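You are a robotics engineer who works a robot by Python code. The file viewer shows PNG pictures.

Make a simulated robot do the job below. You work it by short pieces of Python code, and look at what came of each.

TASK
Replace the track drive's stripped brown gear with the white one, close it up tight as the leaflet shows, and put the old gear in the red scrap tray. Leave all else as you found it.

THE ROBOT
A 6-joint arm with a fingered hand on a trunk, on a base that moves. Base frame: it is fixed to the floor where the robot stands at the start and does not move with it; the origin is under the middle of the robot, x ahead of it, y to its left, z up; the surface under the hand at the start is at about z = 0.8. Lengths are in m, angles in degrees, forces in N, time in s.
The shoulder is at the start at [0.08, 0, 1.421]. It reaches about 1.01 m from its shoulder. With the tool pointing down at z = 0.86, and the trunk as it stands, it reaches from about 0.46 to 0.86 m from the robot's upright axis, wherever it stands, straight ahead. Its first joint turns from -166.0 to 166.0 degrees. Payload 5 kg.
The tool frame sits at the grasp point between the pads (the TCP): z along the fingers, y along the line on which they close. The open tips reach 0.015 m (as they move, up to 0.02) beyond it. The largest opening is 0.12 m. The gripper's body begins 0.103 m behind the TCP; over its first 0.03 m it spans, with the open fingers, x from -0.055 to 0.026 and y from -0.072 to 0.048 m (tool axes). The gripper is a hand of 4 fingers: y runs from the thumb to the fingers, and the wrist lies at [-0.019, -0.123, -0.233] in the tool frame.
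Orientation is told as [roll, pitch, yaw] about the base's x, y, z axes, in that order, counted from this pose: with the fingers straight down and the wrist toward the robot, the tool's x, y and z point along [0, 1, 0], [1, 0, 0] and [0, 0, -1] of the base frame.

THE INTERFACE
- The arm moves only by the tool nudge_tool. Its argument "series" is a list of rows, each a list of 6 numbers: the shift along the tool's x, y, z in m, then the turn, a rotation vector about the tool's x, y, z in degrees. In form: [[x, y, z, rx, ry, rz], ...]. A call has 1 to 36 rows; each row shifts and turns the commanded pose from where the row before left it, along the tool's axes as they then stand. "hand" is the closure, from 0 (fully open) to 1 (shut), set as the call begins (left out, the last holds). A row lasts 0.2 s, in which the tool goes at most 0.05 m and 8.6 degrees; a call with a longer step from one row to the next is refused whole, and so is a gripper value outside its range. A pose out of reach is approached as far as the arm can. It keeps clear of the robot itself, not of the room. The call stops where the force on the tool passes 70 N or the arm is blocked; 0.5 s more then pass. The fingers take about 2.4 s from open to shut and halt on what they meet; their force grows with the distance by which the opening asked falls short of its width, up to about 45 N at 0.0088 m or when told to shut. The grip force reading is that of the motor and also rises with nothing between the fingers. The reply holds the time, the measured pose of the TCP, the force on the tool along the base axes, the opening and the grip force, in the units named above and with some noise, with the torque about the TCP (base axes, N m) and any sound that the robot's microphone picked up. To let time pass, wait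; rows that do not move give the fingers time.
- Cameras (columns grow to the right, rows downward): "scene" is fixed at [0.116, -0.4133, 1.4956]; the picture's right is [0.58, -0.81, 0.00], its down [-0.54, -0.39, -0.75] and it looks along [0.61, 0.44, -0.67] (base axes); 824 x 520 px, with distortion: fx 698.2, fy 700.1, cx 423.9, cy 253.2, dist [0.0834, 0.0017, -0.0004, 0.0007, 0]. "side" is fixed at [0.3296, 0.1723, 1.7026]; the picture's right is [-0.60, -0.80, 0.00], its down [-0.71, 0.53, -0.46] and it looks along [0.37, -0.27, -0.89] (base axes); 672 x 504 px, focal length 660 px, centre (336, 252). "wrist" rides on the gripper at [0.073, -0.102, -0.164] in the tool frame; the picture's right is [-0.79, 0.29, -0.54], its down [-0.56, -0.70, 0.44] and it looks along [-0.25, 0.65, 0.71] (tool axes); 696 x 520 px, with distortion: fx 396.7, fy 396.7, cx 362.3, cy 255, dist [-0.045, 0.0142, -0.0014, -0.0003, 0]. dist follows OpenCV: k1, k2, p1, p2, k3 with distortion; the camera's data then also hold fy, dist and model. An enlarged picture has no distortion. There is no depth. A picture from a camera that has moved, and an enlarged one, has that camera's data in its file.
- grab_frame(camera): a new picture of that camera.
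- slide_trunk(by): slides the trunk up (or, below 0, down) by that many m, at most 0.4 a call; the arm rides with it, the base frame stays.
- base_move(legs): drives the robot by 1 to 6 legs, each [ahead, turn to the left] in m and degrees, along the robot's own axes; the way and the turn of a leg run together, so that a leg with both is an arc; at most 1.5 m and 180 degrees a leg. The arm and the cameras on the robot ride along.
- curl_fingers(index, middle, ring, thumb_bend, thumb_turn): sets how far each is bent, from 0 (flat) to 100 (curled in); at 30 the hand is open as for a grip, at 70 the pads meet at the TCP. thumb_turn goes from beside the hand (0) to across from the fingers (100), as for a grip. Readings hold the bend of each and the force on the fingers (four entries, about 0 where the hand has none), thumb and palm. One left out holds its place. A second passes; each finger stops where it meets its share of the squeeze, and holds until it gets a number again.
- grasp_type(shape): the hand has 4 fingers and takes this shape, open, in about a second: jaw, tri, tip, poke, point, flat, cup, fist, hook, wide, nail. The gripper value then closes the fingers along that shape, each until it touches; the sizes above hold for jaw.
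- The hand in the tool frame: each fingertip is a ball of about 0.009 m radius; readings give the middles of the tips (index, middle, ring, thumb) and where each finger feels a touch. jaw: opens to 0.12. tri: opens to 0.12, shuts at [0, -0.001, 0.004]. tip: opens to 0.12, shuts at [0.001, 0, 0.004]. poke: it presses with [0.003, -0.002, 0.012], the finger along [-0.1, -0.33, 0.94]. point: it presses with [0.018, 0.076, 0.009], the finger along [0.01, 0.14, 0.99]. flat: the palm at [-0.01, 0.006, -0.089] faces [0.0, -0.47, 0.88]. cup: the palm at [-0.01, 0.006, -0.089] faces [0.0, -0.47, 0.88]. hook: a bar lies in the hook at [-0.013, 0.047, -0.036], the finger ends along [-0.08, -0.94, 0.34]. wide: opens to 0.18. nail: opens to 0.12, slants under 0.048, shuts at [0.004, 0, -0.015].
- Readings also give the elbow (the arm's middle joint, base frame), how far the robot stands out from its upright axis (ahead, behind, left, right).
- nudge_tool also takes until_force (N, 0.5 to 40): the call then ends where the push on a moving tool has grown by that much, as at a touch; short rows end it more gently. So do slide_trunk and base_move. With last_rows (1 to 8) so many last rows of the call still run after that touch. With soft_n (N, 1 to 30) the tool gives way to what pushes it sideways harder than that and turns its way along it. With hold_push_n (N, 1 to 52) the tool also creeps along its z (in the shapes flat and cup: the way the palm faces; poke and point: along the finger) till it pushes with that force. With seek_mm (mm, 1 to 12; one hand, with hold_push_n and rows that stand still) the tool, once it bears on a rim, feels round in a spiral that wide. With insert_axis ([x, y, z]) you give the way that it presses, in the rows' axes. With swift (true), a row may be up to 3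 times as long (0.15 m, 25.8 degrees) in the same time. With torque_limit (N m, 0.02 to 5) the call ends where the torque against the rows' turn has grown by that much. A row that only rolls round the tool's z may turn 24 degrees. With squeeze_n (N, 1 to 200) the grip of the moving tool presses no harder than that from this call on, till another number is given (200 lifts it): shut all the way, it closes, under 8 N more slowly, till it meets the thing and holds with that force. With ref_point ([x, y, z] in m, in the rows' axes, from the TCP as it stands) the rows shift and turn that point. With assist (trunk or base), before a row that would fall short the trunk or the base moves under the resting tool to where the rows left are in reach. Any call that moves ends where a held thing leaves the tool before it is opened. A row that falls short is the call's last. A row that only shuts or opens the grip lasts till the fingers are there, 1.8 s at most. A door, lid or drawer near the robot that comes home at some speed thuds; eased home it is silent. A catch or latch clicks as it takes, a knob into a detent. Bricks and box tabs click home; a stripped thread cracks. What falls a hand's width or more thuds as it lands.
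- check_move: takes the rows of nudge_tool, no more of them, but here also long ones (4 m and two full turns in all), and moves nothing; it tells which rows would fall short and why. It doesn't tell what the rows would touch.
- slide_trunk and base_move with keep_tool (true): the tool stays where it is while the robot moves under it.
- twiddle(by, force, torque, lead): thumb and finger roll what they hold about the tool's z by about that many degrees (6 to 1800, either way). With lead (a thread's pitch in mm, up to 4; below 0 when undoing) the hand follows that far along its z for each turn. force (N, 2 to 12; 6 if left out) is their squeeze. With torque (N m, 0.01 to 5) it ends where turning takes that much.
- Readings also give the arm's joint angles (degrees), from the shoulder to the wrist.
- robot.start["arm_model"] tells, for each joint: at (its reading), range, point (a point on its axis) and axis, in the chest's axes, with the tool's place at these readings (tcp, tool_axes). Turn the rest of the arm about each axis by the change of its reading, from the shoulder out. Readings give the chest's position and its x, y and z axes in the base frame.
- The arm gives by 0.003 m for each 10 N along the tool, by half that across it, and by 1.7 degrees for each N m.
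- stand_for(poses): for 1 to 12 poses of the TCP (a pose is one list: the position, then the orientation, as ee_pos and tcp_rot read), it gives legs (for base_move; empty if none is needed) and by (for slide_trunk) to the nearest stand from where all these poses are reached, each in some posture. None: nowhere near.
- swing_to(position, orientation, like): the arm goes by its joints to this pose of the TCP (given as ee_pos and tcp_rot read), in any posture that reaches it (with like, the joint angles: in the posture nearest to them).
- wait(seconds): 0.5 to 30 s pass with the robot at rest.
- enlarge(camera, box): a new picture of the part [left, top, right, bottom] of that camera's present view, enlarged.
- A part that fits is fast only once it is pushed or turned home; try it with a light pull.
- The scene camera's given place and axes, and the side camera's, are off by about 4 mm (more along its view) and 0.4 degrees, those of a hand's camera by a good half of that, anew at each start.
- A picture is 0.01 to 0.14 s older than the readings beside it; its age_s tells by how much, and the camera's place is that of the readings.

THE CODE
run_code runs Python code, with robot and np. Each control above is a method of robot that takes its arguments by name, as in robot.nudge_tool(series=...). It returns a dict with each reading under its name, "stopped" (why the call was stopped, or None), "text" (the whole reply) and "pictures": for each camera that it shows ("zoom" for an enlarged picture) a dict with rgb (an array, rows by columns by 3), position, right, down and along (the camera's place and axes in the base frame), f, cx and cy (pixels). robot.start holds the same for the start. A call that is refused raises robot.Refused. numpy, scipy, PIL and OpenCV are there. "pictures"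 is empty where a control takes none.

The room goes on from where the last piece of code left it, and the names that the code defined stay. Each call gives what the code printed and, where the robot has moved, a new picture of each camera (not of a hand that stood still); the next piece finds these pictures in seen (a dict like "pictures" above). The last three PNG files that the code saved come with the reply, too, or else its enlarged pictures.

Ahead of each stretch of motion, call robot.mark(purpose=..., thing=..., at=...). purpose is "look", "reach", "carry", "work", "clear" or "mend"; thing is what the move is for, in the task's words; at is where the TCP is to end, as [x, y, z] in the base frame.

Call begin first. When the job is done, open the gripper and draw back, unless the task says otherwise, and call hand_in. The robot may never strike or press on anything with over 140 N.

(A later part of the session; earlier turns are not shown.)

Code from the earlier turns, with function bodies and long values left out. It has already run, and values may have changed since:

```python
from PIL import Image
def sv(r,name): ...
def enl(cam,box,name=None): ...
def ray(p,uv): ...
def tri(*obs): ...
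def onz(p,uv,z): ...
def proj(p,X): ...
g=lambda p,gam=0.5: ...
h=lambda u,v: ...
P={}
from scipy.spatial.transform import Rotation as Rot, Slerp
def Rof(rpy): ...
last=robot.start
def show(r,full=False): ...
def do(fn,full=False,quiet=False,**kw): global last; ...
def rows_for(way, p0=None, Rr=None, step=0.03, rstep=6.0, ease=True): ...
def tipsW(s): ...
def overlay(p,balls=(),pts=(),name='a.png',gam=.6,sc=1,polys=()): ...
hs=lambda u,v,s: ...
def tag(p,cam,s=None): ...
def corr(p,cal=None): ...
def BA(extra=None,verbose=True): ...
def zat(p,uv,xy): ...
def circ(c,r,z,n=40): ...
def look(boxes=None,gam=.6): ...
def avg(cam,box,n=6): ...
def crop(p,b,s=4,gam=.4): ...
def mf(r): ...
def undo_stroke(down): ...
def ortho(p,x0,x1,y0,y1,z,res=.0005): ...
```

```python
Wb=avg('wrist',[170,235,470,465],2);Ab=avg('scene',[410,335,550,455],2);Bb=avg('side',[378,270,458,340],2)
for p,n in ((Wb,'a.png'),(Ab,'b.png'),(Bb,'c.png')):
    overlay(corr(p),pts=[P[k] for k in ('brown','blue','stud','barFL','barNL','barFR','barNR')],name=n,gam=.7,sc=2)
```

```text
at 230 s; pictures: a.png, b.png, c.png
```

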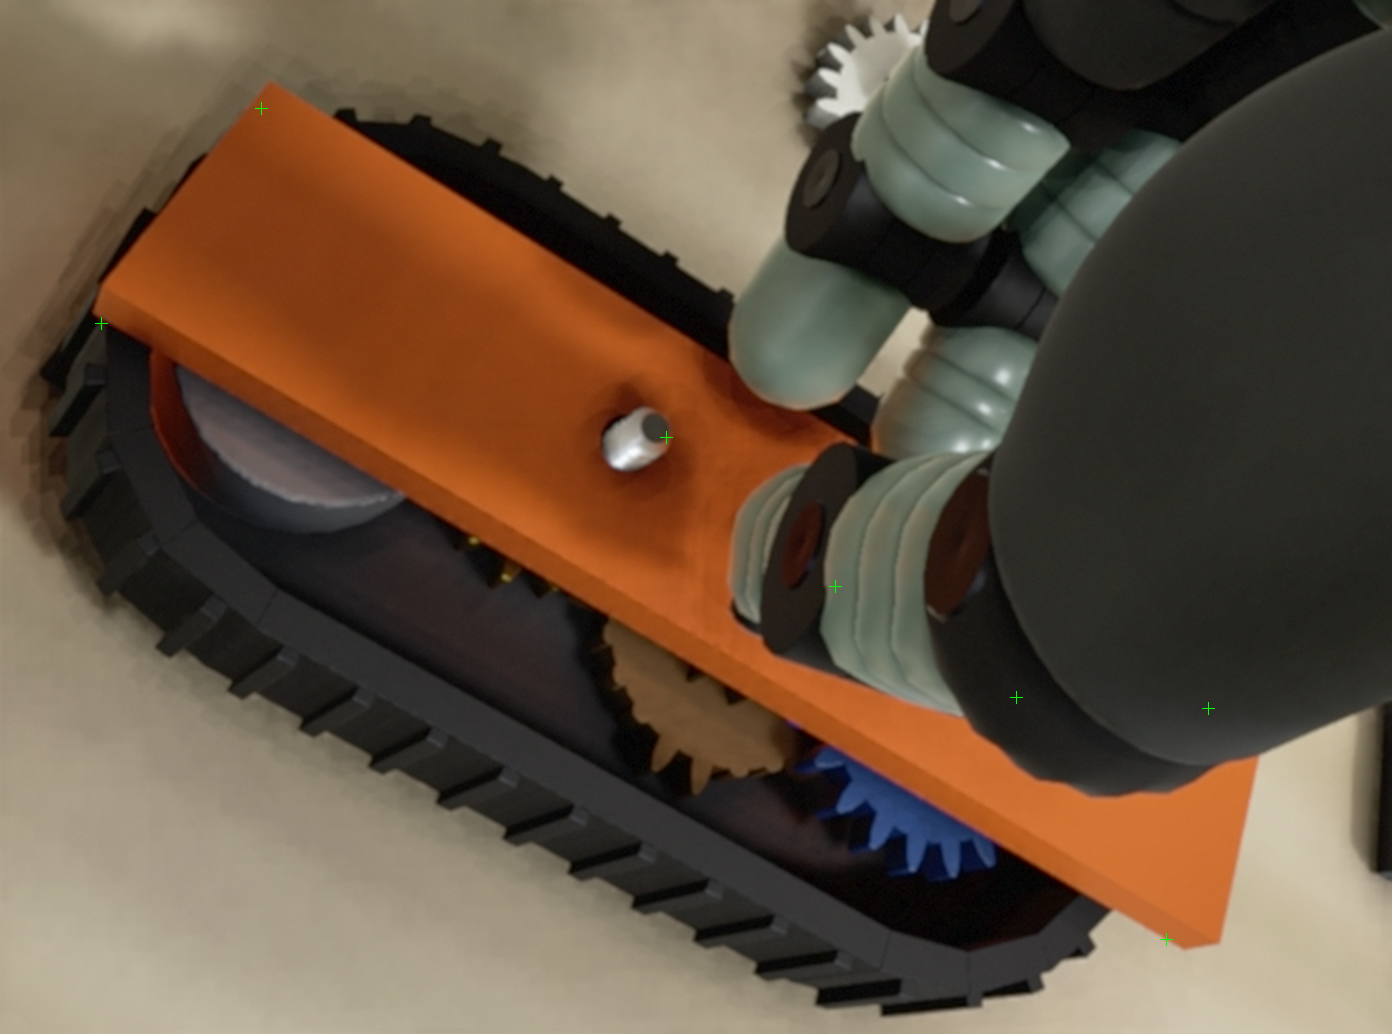

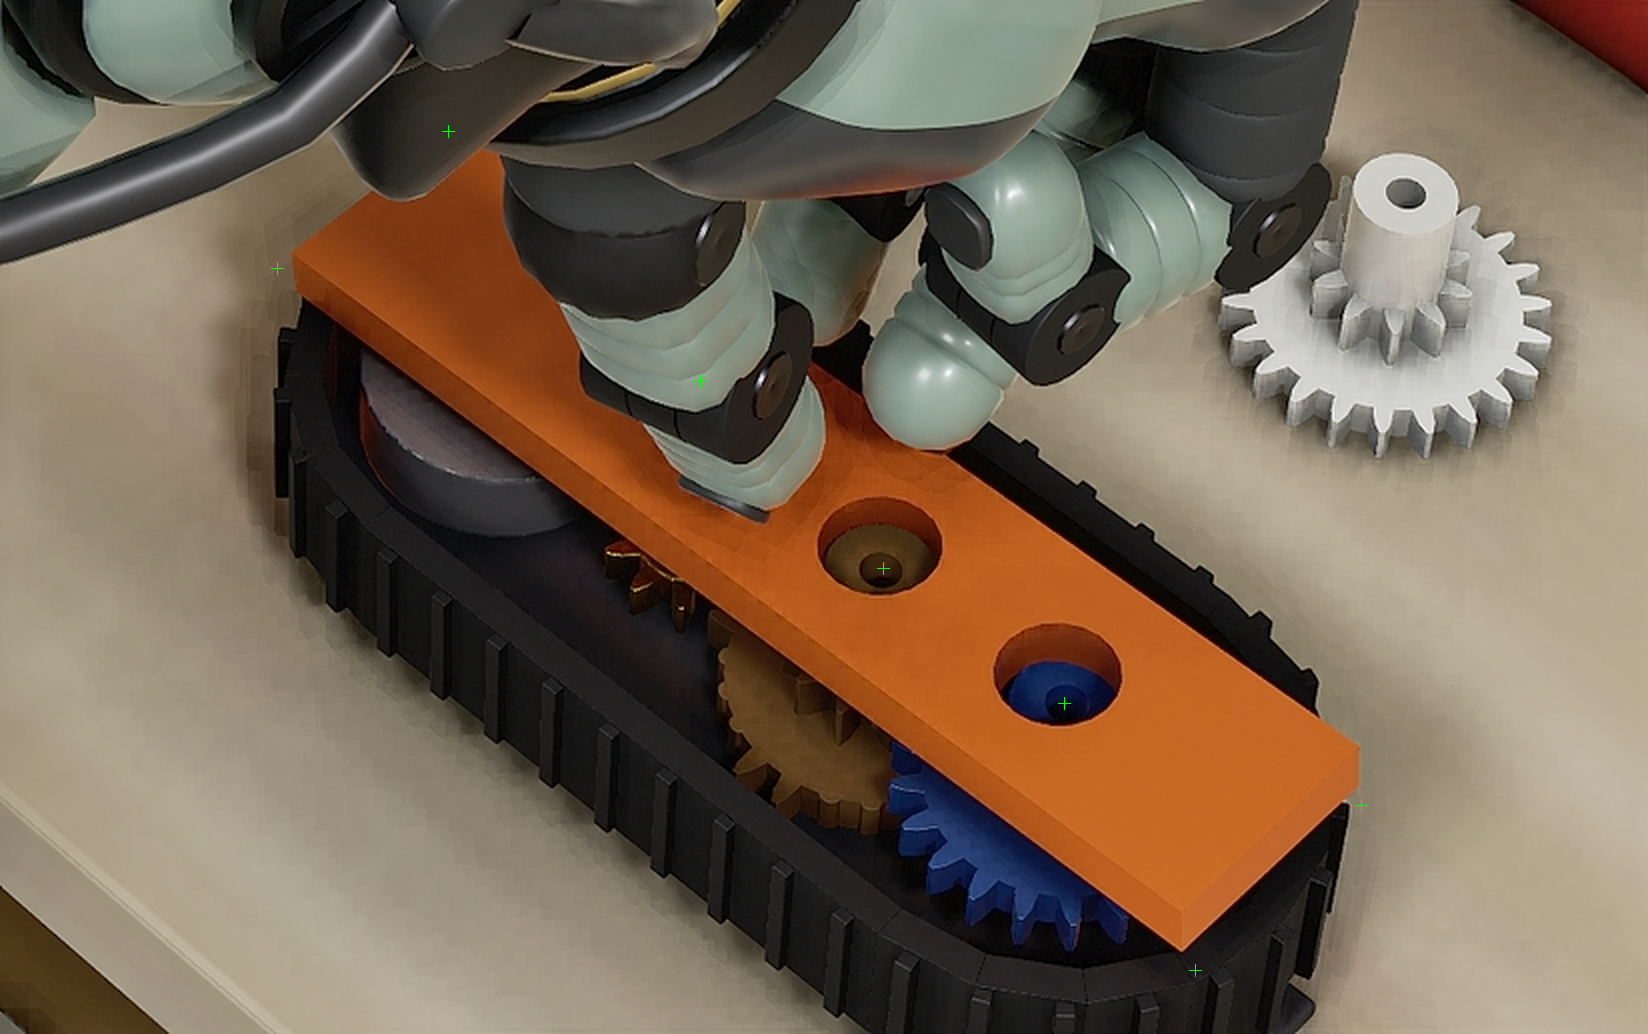

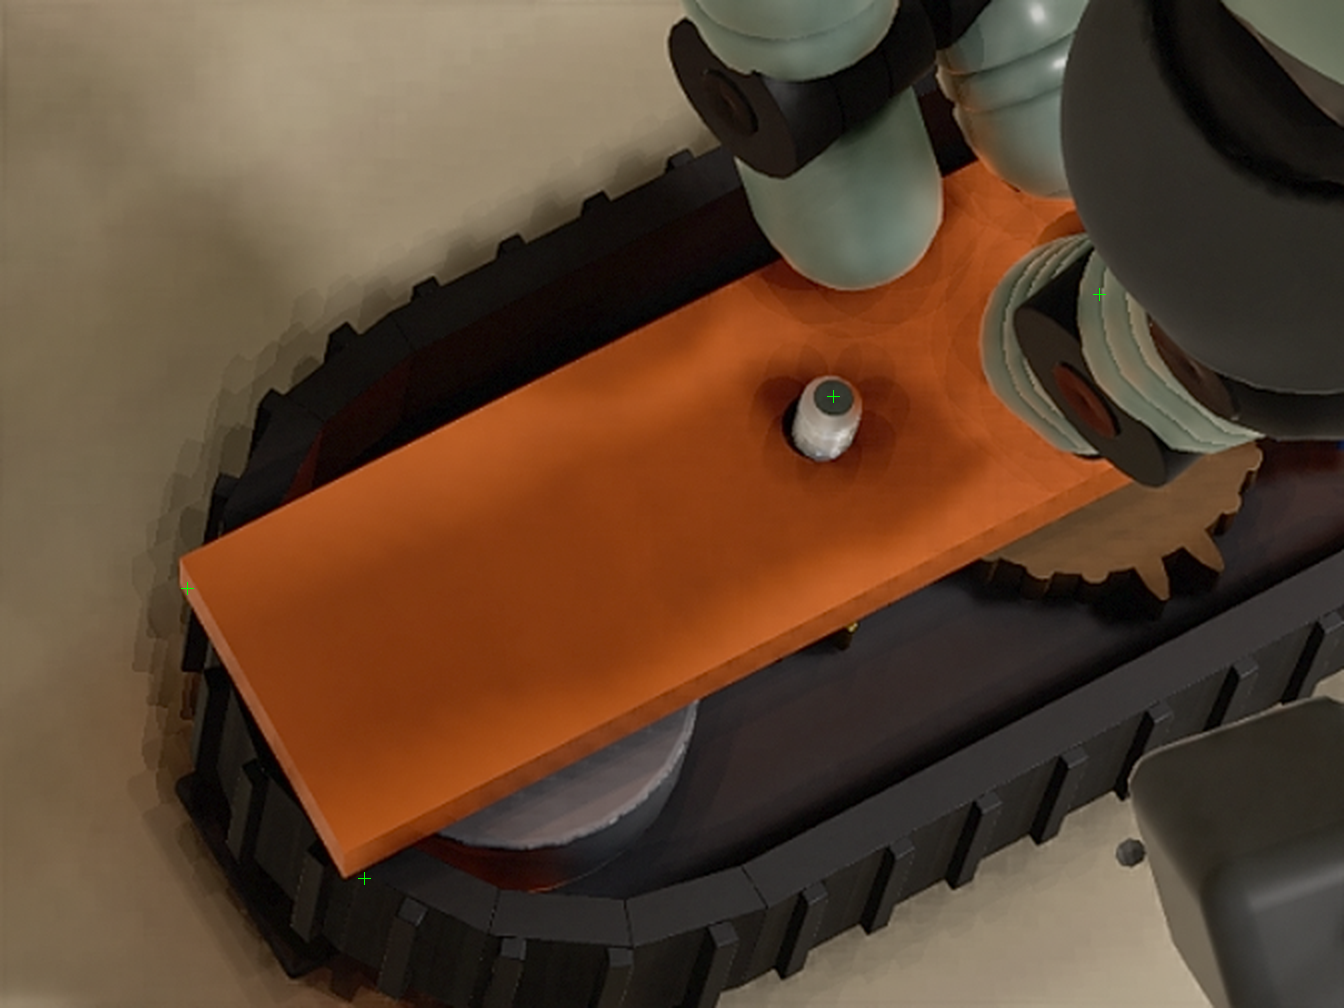

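```python
wb,ab,bb=corr(Wb),corr(Ab),corr(Bb)
dw=np.array([11,9.])
W_=lambda u,v:h(u+11,v+9)
NL=tri((ab,h(294,252)),(bb,h(347,852)));print('NL',NL)
print('NL w',tri((ab,h(294,252)),(wb,W_(103,284))))
FL=tri((wb,W_(271,81)),(bb,h(180,559)));print('FL',FL)
NR=tri((wb,W_(1220,941)),(ab,h(1182,909)));print('NR',NR)
for z in (.850,.852,.854,.856,.858):
    print(z,onz(ab,h(1182,909),z),np.linalg.norm(onz(ab,h(1182,909),z)-NL[0]),onz(ab,h(1360,746),z),onz(ab,h(880,546),z),onz(ab,h(1058,674),z))
```

```text
NL (array([ 0.5456, -0.0911,  0.8404]), [0.00016584720361291754, 0.00016584720361287472])
NL w (array([ 0.5466, -0.0905,  0.8392]), [7.568631871405934e-06, 7.568631871365655e-06])
FL (array([ 0.5787, -0.0968,  0.8416]), [0.0001838017170683468, 0.00018380171706849162])
NR (array([ 0.5169, -0.2469,  0.8553]), [9.459096667277403e-05, 9.459096667295235e-05])
0.85 [ 0.5203 -0.2456  0.85  ] 0.15683530880795338 [ 0.5542 -0.2517  0.85  ] [ 0.5448 -0.1863  0.85  ] [ 0.5412 -0.2153  0.85  ]
0.852 [ 0.5191 -0.2461  0.852 ] 0.15768540500974026 [ 0.5528 -0.2522  0.852 ] [ 0.5435 -0.187   0.852 ] [ 0.5399 -0.2159  0.852 ]
0.854 [ 0.5178 -0.2466  0.854 ] 0.15856774934262066 [ 0.5515 -0.2527  0.854 ] [ 0.5422 -0.1877  0.854 ] [ 0.5386 -0.2165  0.854 ]
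0.856 [ 0.5166 -0.2471  0.856 ] 0.1594818065623198 [ 0.5501 -0.2532  0.856 ] [ 0.5408 -0.1884  0.856 ] [ 0.5373 -0.2171  0.856 ]
0.858 [ 0.5153 -0.2476  0.858 ] 0.16042703460288985 [ 0.5487 -0.2537  0.858 ] [ 0.5395 -0.1891  0.858 ] [ 0.536  -0.2177  0.858 ]
at 230 s; pictures: none, as the robot has not moved
```

```python
robot.mark(purpose='mend',thing='orange bar',at=[0.5478,-0.1718,0.8485])
rows=rows_for([([0.5478,-0.1705,0.868],[-5.5,0,-10.4],.0025),([0.5478,-0.1718,0.8485],[-5.5,0,-10.4],.004)])
r=do('nudge_tool',series=rows,hand=0.65,full=True)
L=look({'wrist':[260,250,440,420],'scene':[430,345,550,450],'side':[385,260,485,335]})
```

```text
stopped=None | time_s=232.0 | ee_pos=[0.5477, -0.1703, 0.8479] | tcp_rot=[-5.6, -0.1, -10.4] | force=[0.7, -0.6, -0.7] | wrist_torque=[-0.03, 0.02, -0.01] | gripper_width=0.0386 | finger_force=0.3
time_s: 232.0
ee_pos: [0.5477, -0.1703, 0.8479]
tcp_rot: [-5.6, -0.1, -10.4]
force: [0.7, -0.6, -0.7]
wrist_torque: [-0.03, 0.02, -0.01]
gripper_width: 0.0386
finger_force: 0.3
shape: tri
bend: [56.0, 56.0, 95.0, 57.0, 100.0]
finger forces: [0.0, 0.0, 0.0, 0.1, 0.0, 0.1]
fingertips: [[0.0111, 0.0302, 0.0051], [-0.011, 0.0298, 0.0051], [-0.0335, -0.0077, -0.0667], [0.0003, -0.0314, 0.0043]]
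joint angles: [22.7, 0.3, 0.0, 107.7, 3.2, -70.8, -14.2]
elbow: [0.1181, -0.0195, 1.0117]
joints allow a turn about the tool's z of: [110.0, -100.0]
trunk travel left (down, up): [-0.7, 0.14]
robot x, y, heading: [0.0018, 0.001, -0.0]
stands out: [0.621, 0.296, 0.338, 0.338]
chest position: [-0.0003, -0.001, 1.4199]
chest axes: [[1.0, 0.0, 0.0], [0.0, 1.0, 0.0001], [0.0, -0.0001, 1.0]]
at 232 s; pictures: scene, wrist, side, a.png, b.png, c.png
```

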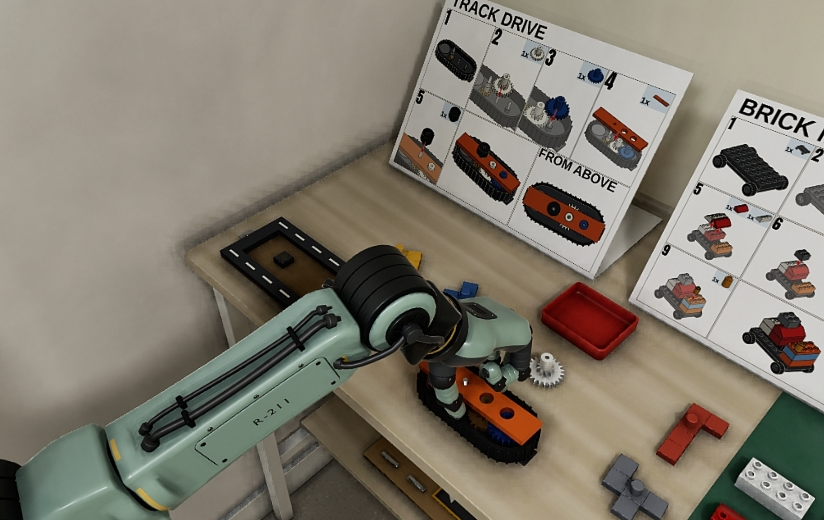

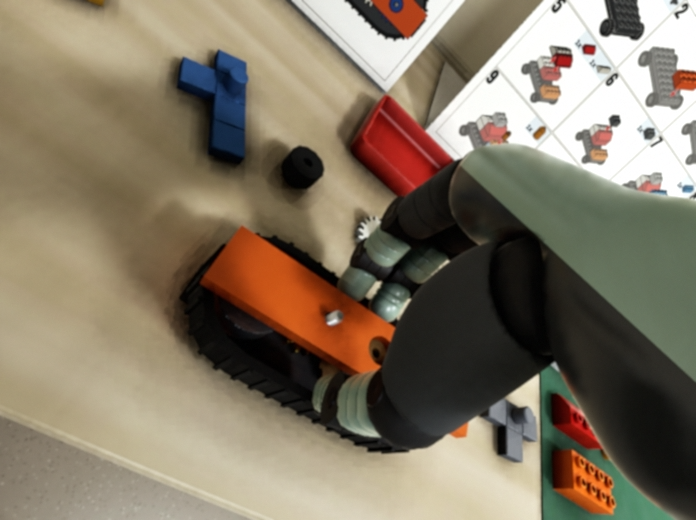

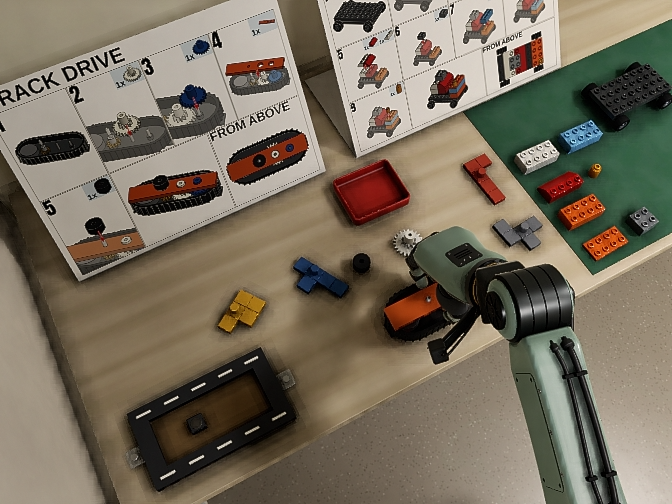

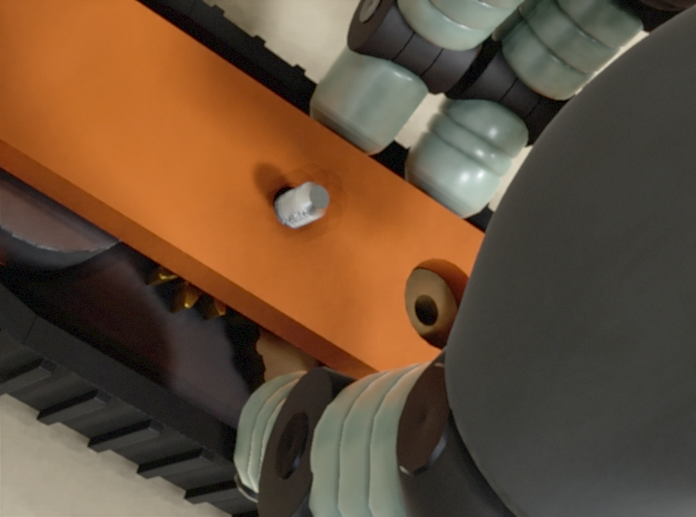

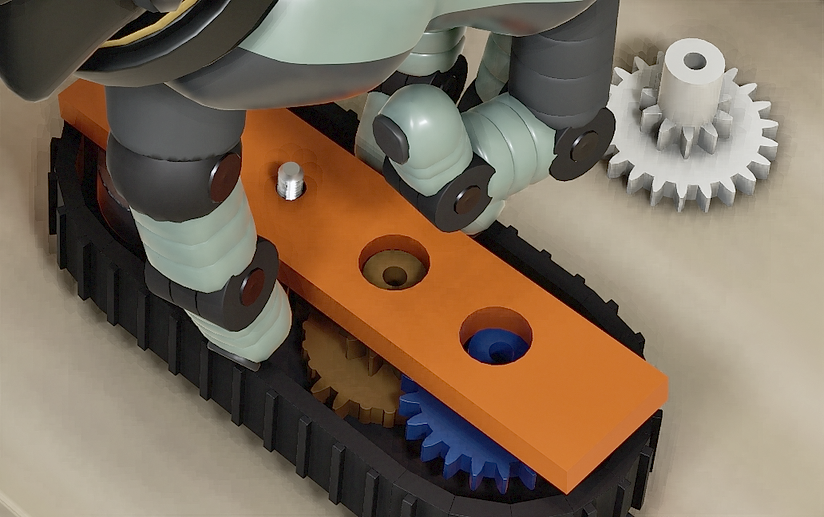

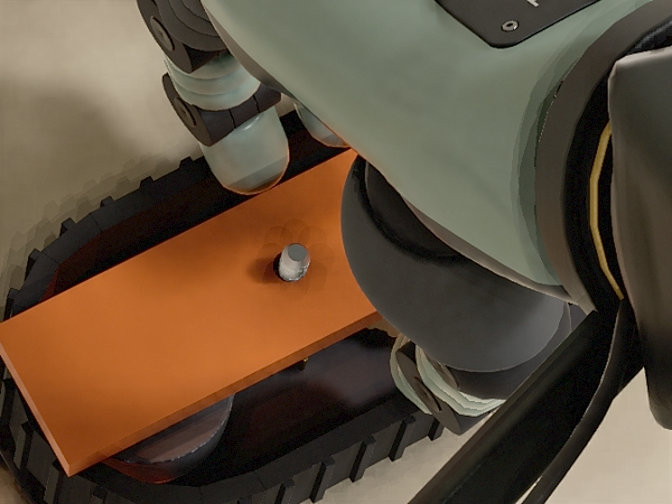

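```python
r=do('nudge_tool',series=[[0]*6],hand=1,squeeze_n=12,full=True)
Rc=Rof(last['tcp_rot']);Rq=Rof([0,0,-9.5]);rv=np.degrees(Rot.from_matrix(Rc.T@Rq).as_rotvec());print(rv)
# turn about the stud's hole, rising 4 mm there
refp=Rc.T@(np.array([0.5506,-0.1544,0.843])-np.array(last['ee_pos']));print(refp)
n=4;up=Rc.T@np.array([0,0,.0045/n])
robot.mark(purpose='carry',thing='orange bar',at=[0.585,-0.005,0.815])
r=do('nudge_tool',series=[[float(x) for x in list(up)+list(rv/n)]]*n,ref_point=[float(x) for x in refp],full=True)
L=look({'wrist':[180,210,480,470],'scene':[405,325,555,470],'side':[375,250,500,345]})
```

```text
stopped=None | time_s=233.3 | ee_pos=[0.5477, -0.1703, 0.8477] | tcp_rot=[-5.6, -0.1, -10.4] | force=[-0.4, -0.3, -0.5] | wrist_torque=[0.02, 0.04, -0.03] | gripper_width=0.0297 | finger_force=12.1
time_s: 233.3
ee_pos: [0.5477, -0.1703, 0.8477]
tcp_rot: [-5.6, -0.1, -10.4]
force: [-0.4, -0.3, -0.5]
mean force: [0.4, -0.08, -0.04]
wrist_torque: [0.02, 0.04, -0.03]
gripper_width: 0.0297
finger_force: 12.1
shape: tri
bend: [60.0, 60.0, 99.0, 60.0, 100.0]
finger forces: [5.3, 4.9, 0.0, 0.1, 10.2, 0.0]
fingertips: [[0.0104, 0.0233, 0.0049], [-0.0107, 0.0253, 0.0052], [-0.0324, -0.0079, -0.0716], [0.0004, -0.0245, 0.0025]]
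touch: [[0.0104, 0.0173, 0.0055], [-0.0108, 0.0175, 0.0051], -, [0.0007, -0.0172, 0.0031]]
joint angles: [22.7, 0.3, 0.0, 107.7, 3.2, -70.7, -14.2]
elbow: [0.1181, -0.0195, 1.0117]
joints allow a turn about the tool's z of: [110.0, -100.0]
trunk travel left (down, up): [-0.7, 0.14]
robot x, y, heading: [0.0018, 0.001, -0.0]
stands out: [0.617, 0.296, 0.338, 0.338]
chest position: [-0.0001, -0.001, 1.4199]
chest axes: [[1.0, 0.0, -0.0001], [0.0, 1.0, 0.0001], [0.0001, -0.0001, 1.0]]
[ 0.0559  5.6007 -0.9042]
[ 0.0165 -0.      0.0031]
stopped=None | time_s=234.4 | ee_pos=[0.5484, -0.1726, 0.8526] | tcp_rot=[0.2, 0.0, -9.5] | force=[0.4, 1.8, 0.1] | wrist_torque=[0.04, -0.02, 0.07] | gripper_width=0.0289 | finger_force=11.6
time_s: 234.4
ee_pos: [0.5484, -0.1726, 0.8526]
tcp_rot: [0.2, 0.0, -9.5]
force: [0.4, 1.8, 0.1]
wrist_torque: [0.04, -0.02, 0.07]
gripper_width: 0.0289
finger_force: 11.6
shape: tri
bend: [60.0, 60.0, 100.0, 61.0, 100.0]
finger forces: [5.5, 4.7, 0.1, 0.0, 10.2, 0.1]
fingertips: [[0.0118, 0.0242, 0.0047], [-0.0103, 0.0239, 0.0048], [-0.0332, -0.0062, -0.0785], [0.0004, -0.0245, 0.0025]]
touch: [[0.0109, 0.0171, 0.0051], [-0.0119, 0.0165, 0.0051], -, [0.0012, -0.0171, 0.0033]]
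joint angles: [26.6, 1.5, 0.0, 106.8, 10.8, -72.8, -16.9]
elbow: [0.1255, -0.0223, 1.0166]
joints allow a turn about the tool's z of: [110.0, -100.0]
trunk travel left (down, up): [-0.7, 0.14]
robot x, y, heading: [0.0018, 0.001, -0.0]
stands out: [0.617, 0.296, 0.338, 0.338]
chest position: [-0.0002, -0.0011, 1.4199]
chest axes: [[1.0, 0.0, 0.0], [0.0, 1.0, 0.0001], [0.0, -0.0001, 1.0]]
at 234 s; pictures: scene, wrist, side, a.png, b.png, c.png
```

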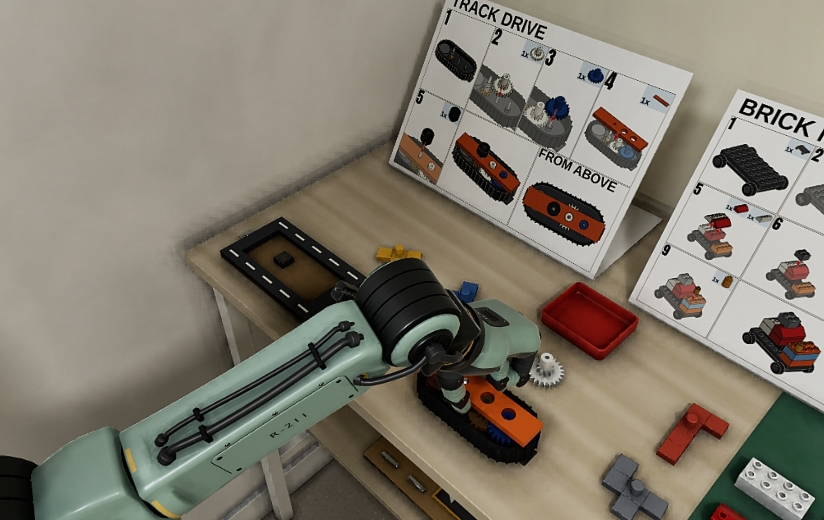

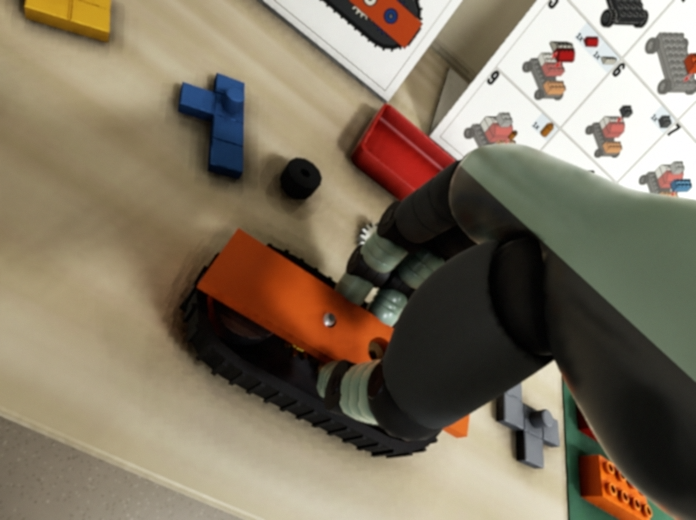

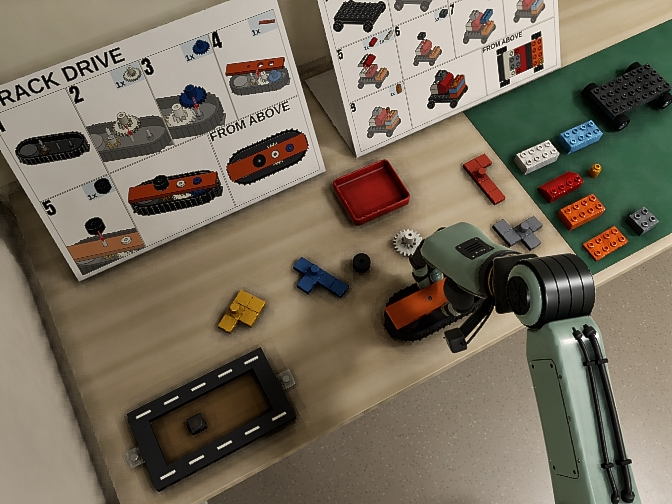

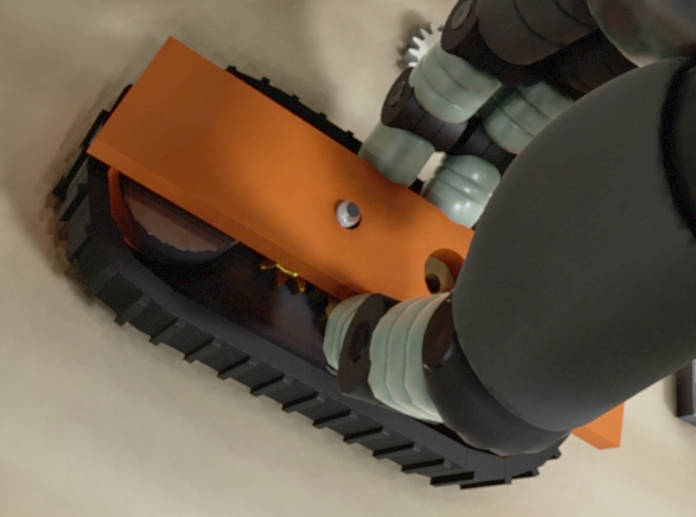

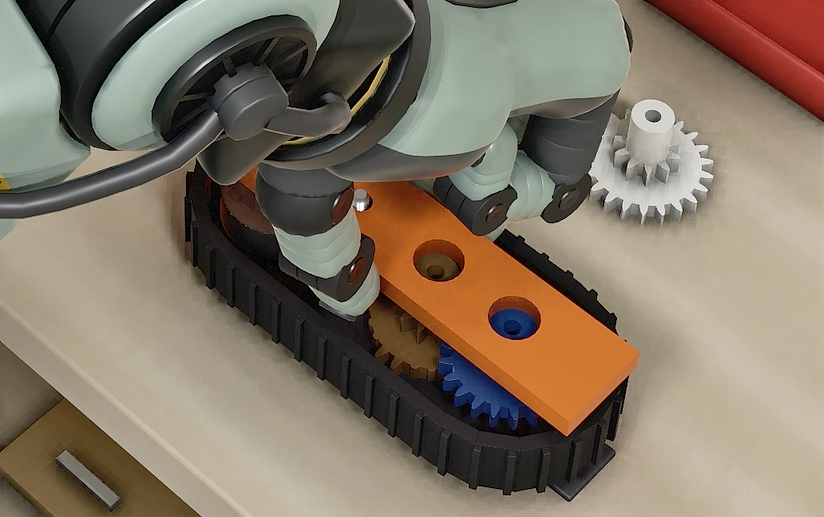

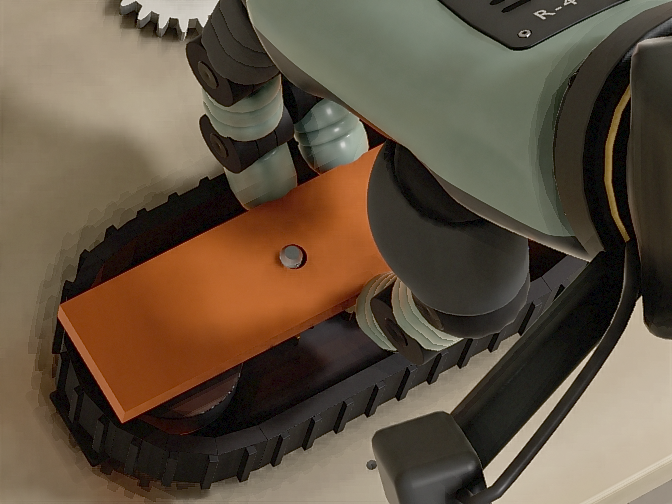

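```python
r=do('nudge_tool',series=[[0.0005,0,-.001,0,0,0]]*2+[[0,0,-.003,0,0,0]]*3+[[0,0,-.005,0,0,0]]*3,until_force=4,full=True)
L=look({'wrist':[180,210,480,470],'scene':[405,325,555,470],'side':[375,250,500,345]})
```

```text
stopped=None | time_s=236.5 | ee_pos=[0.5478, -0.1701, 0.8765] | tcp_rot=[0.2, 0.0, -9.6] | force=[0.2, 1.0, -0.6] | wrist_torque=[0.02, 0.0, 0.01] | gripper_width=0.0289 | finger_force=11.9
time_s: 236.5
ee_pos: [0.5478, -0.1701, 0.8765]
tcp_rot: [0.2, 0.0, -9.6]
force: [0.2, 1.0, -0.6]
wrist_torque: [0.02, 0.0, 0.01]
gripper_width: 0.0289
finger_force: 11.9
shape: tri
bend: [60.0, 60.0, 100.0, 61.0, 100.0]
finger forces: [5.5, 4.7, 0.1, 0.1, 10.3, 0.1]
fingertips: [[0.0104, 0.0239, 0.005], [-0.0103, 0.0239, 0.0048], [-0.0332, -0.0062, -0.0785], [0.0004, -0.0245, 0.0025]]
touch: [[0.0105, 0.0173, 0.005], [-0.0108, 0.0165, 0.006], -, [0.0004, -0.0175, 0.003]]
joint angles: [26.4, 2.2, 0.0, 110.3, 10.4, -77.0, -15.8]
elbow: [0.128, -0.0217, 1.0156]
joints allow a turn about the tool's z of: [100.0, -90.0]
trunk travel left (down, up): [-0.7, 0.14]
robot x, y, heading: [0.0018, 0.001, -0.0]
stands out: [0.617, 0.296, 0.338, 0.338]
chest position: [-0.0001, -0.001, 1.4199]
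chest axes: [[1.0, 0.0, -0.0001], [0.0, 1.0, 0.0001], [0.0001, -0.0001, 1.0]]
at 236 s; pictures: scene, wrist, side, a.png, b.png, c.png
```

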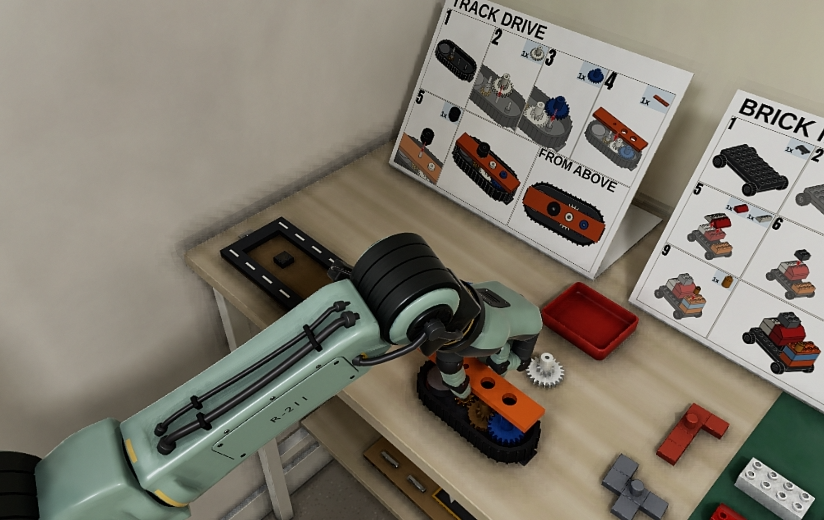

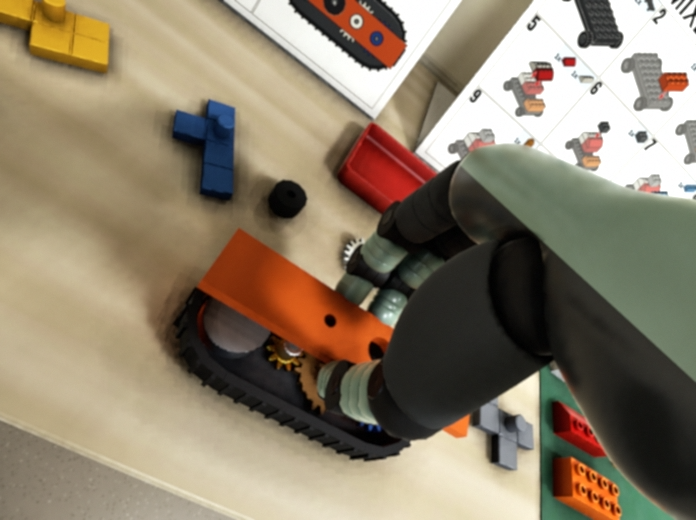

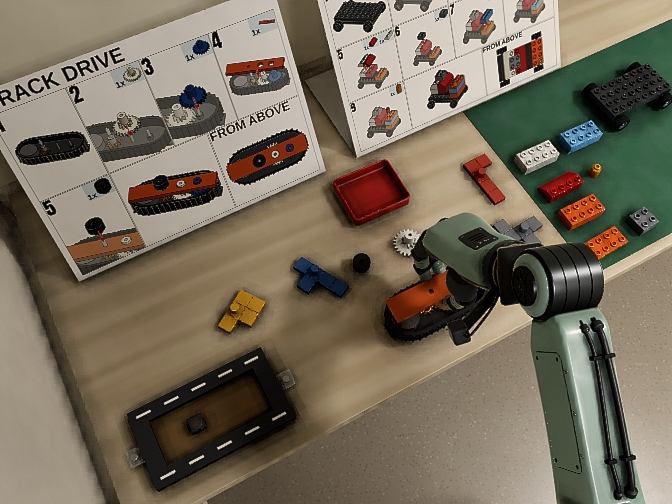

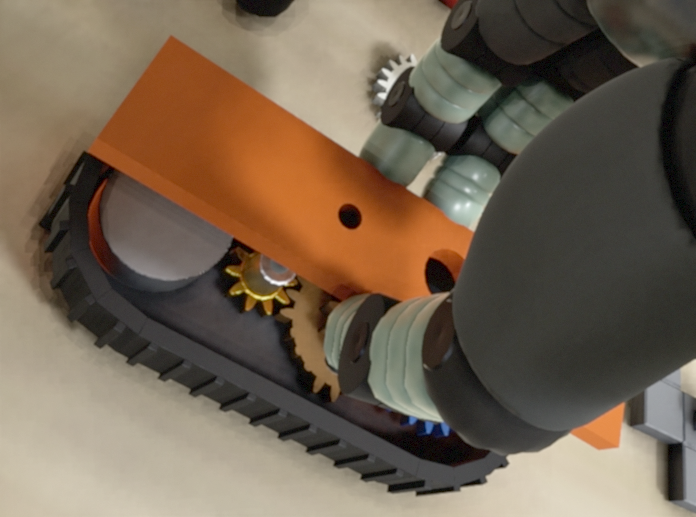

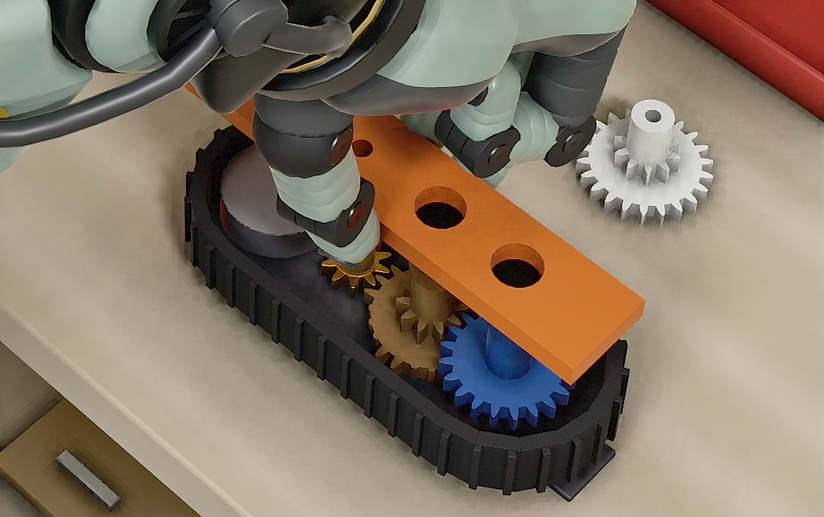

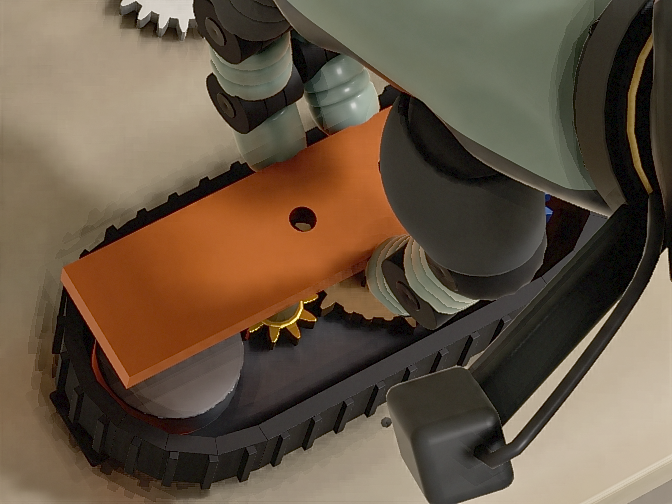

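```python
Af=avg('scene',[215,205,385,335],2);Bf=avg('side',[115,335,315,500],2)
Image.fromarray(g(Af,.6)).resize((1648,1034),Image.LANCZOS).save('a.png')
Image.fromarray(g(Bf,.6)).resize((1344,1008),Image.LANCZOS).save('b.png')
```

```text
at 236 s; pictures: a.png, b.png
```

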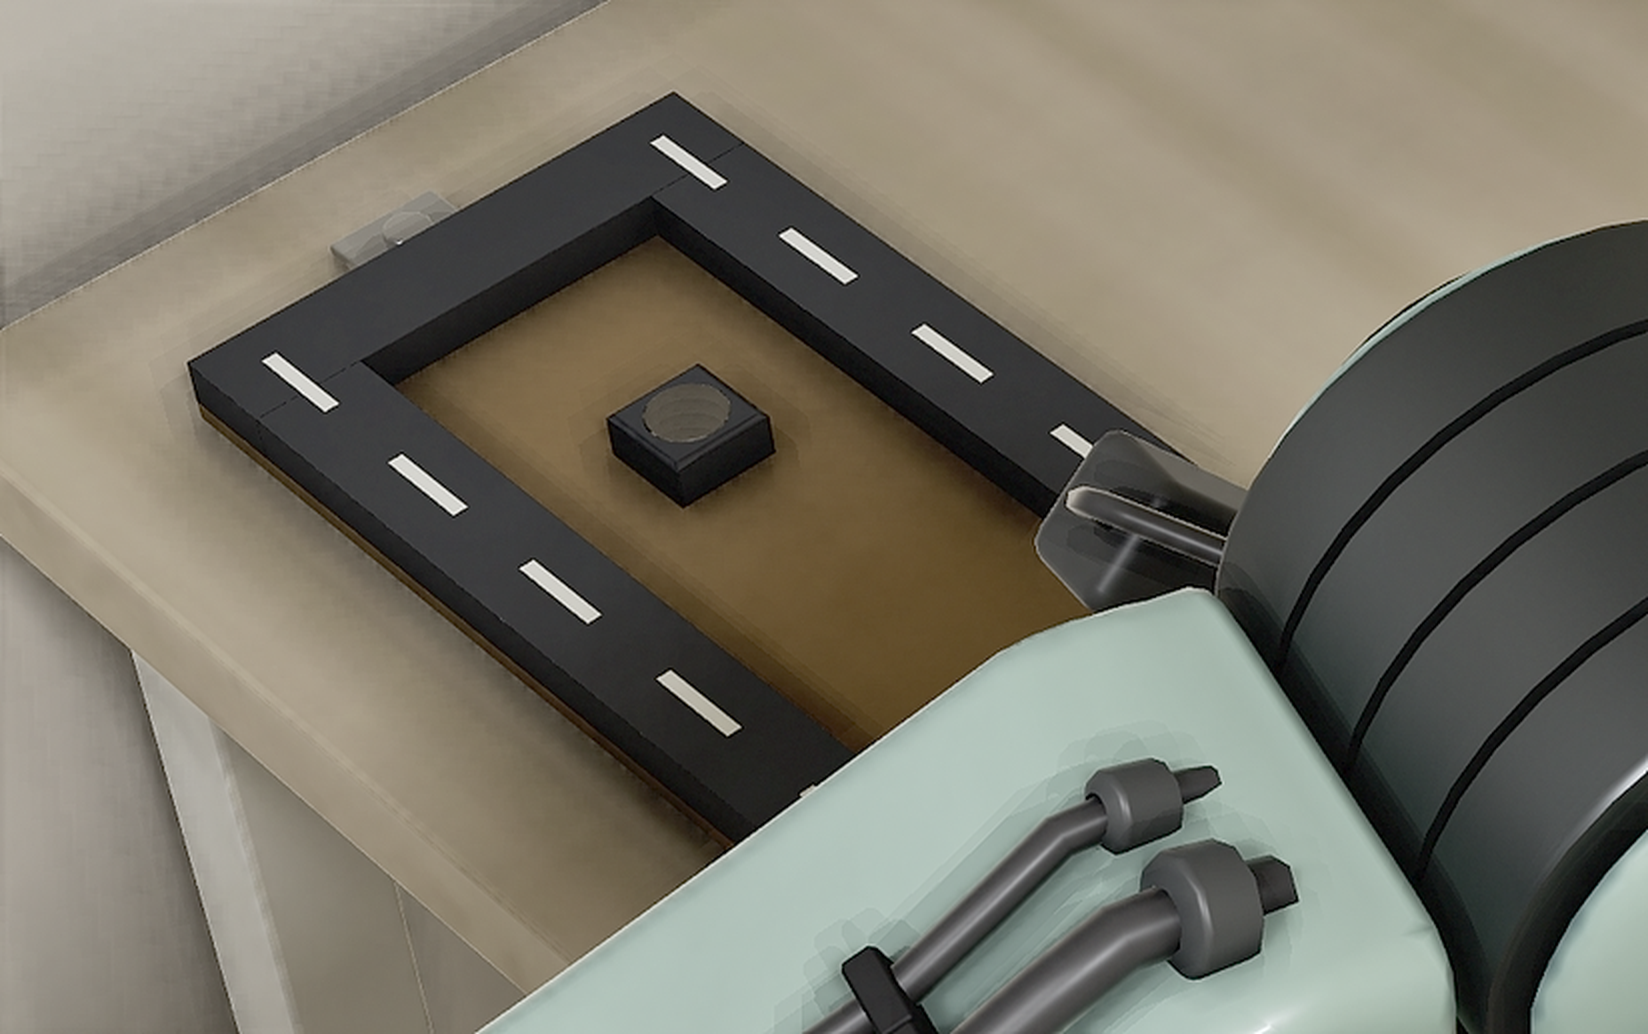

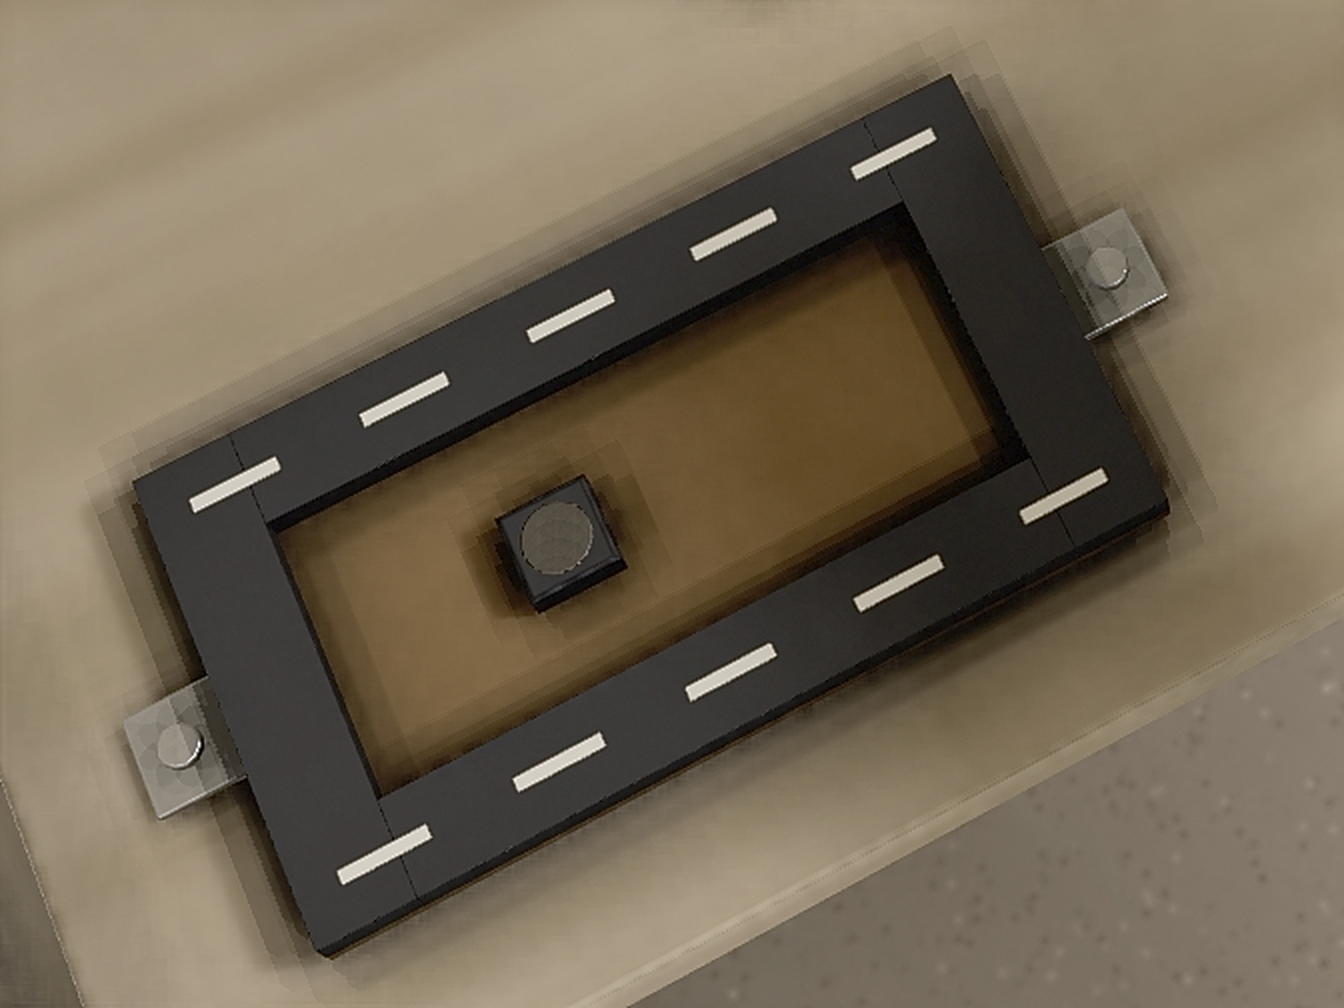

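```python
af,bf=corr(Af),corr(Bf)
for k,a,b_ in (('farL',(674,92),(134,482)),('nearL',(188,363),(317,950)),('innerFarL',(654,197),(266,521)),('innerNearL',(360,360),(379,798)),('floorFarL',(658,235),(276,532)),('block',(686,412),(557,537))):
    print(k,tri((af,h(*a)),(bf,h(*b_))))
zf=tri((af,h(188,363)),(bf,h(317,950)))[0][2]
for k,uv in (('nearL',(317,950)),('nearR',(1168,502)),('innerNearR',(1031,459)),('innerNearL',(379,798)),('farR',(950,74)),('blk',(535,600)),('blk2',(624,560))): print(k,onz(bf,h(*uv),zf))
```

```text
farL (array([0.6722, 0.2675, 0.8155]), [0.00019562702205726184, 0.00019562702205696422])
nearL (array([0.5622, 0.2834, 0.8155]), [2.5620463937893584e-05, 2.5620463938065393e-05])
innerFarL (array([0.6475, 0.2484, 0.8148]), [7.657454713185123e-05, 7.657454713179742e-05])
innerNearL (array([0.5811, 0.2577, 0.8161]), [7.234548602546209e-05, 7.234548602525272e-05])
floorFarL (array([0.6472, 0.2487, 0.8055]), [8.654059068191447e-05, 8.654059068178057e-05])
block (array([0.6062, 0.199 , 0.8158]), [2.7538447779814702e-05, 2.7538447779995377e-05])
nearL [0.5622 0.2834 0.8155]
nearR [0.5331 0.0872 0.8155]
innerNearR [0.5589 0.1061 0.8155]
innerNearL [0.5813 0.2577 0.8155]
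farR [0.6439 0.0713 0.8155]
blk [0.5974 0.2098 0.8155]
blk2 [0.5933 0.1898 0.8155]
at 236 s; pictures: none, as the robot has not moved
```

```python
BP=np.array([0.5536,0.150])
robot.mark(purpose='carry',thing='orange bar',at=[0.5536,0.150,0.8235])
rows=rows_for([([0.548,-0.160,0.882],[0,0,-9.4],.012),([0.549,-0.135,0.886],[0,0,-9.3],.026),([0.552,0.07,0.882],[0,0,-8.6],.042),([0.553,0.125,0.866],[0,0,-8.4],.03),([0.5536,0.146,0.848],[0,0,-8.4],.015),([BP[0],BP[1],0.832],[0,0,-8.4],.009)])
r=do('nudge_tool',series=rows,full=True)
L=look({'wrist':[180,210,480,470],'scene':[215,225,375,345],'side':[130,350,320,500]})
```

```text
stopped=None | time_s=239.5 | ee_pos=[0.5552, 0.1477, 0.8334] | tcp_rot=[0.2, 0.1, -8.4] | force=[0.7, -0.1, -0.7] | wrist_torque=[0.01, 0.01, 0.02] | gripper_width=0.0288 | finger_force=11.7
time_s: 239.5
ee_pos: [0.5552, 0.1477, 0.8334]
tcp_rot: [0.2, 0.1, -8.4]
force: [0.7, -0.1, -0.7]
wrist_torque: [0.01, 0.01, 0.02]
gripper_width: 0.0288
finger_force: 11.7
shape: tri
bend: [60.0, 60.0, 100.0, 61.0, 100.0]
finger forces: [5.5, 4.7, 0.0, 0.0, 10.1, 0.0]
fingertips: [[0.0104, 0.0239, 0.005], [-0.0103, 0.0239, 0.0048], [-0.0332, -0.0062, -0.0785], [0.0004, -0.0245, 0.0025]]
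touch: [[0.0112, 0.0176, 0.005], [-0.0112, 0.0177, 0.0046], -, [-0.0002, -0.017, 0.0033]]
joint angles: [-22.7, 0.4, 0.0, 104.9, -18.7, -73.4, 31.3]
elbow: [0.1177, 0.0152, 1.0159]
joints allow a turn about the tool's z of: [80.0, -140.0]
trunk travel left (down, up): [-0.7, 0.14]
robot x, y, heading: [0.0018, 0.001, -0.0]
stands out: [0.624, 0.296, 0.338, 0.338]
chest position: [-0.0001, -0.0008, 1.4199]
chest axes: [[1.0, 0.0, -0.0001], [0.0, 1.0, -0.0001], [0.0001, 0.0001, 1.0]]
at 240 s; pictures: scene, wrist, side, a.png, b.png, c.png
```

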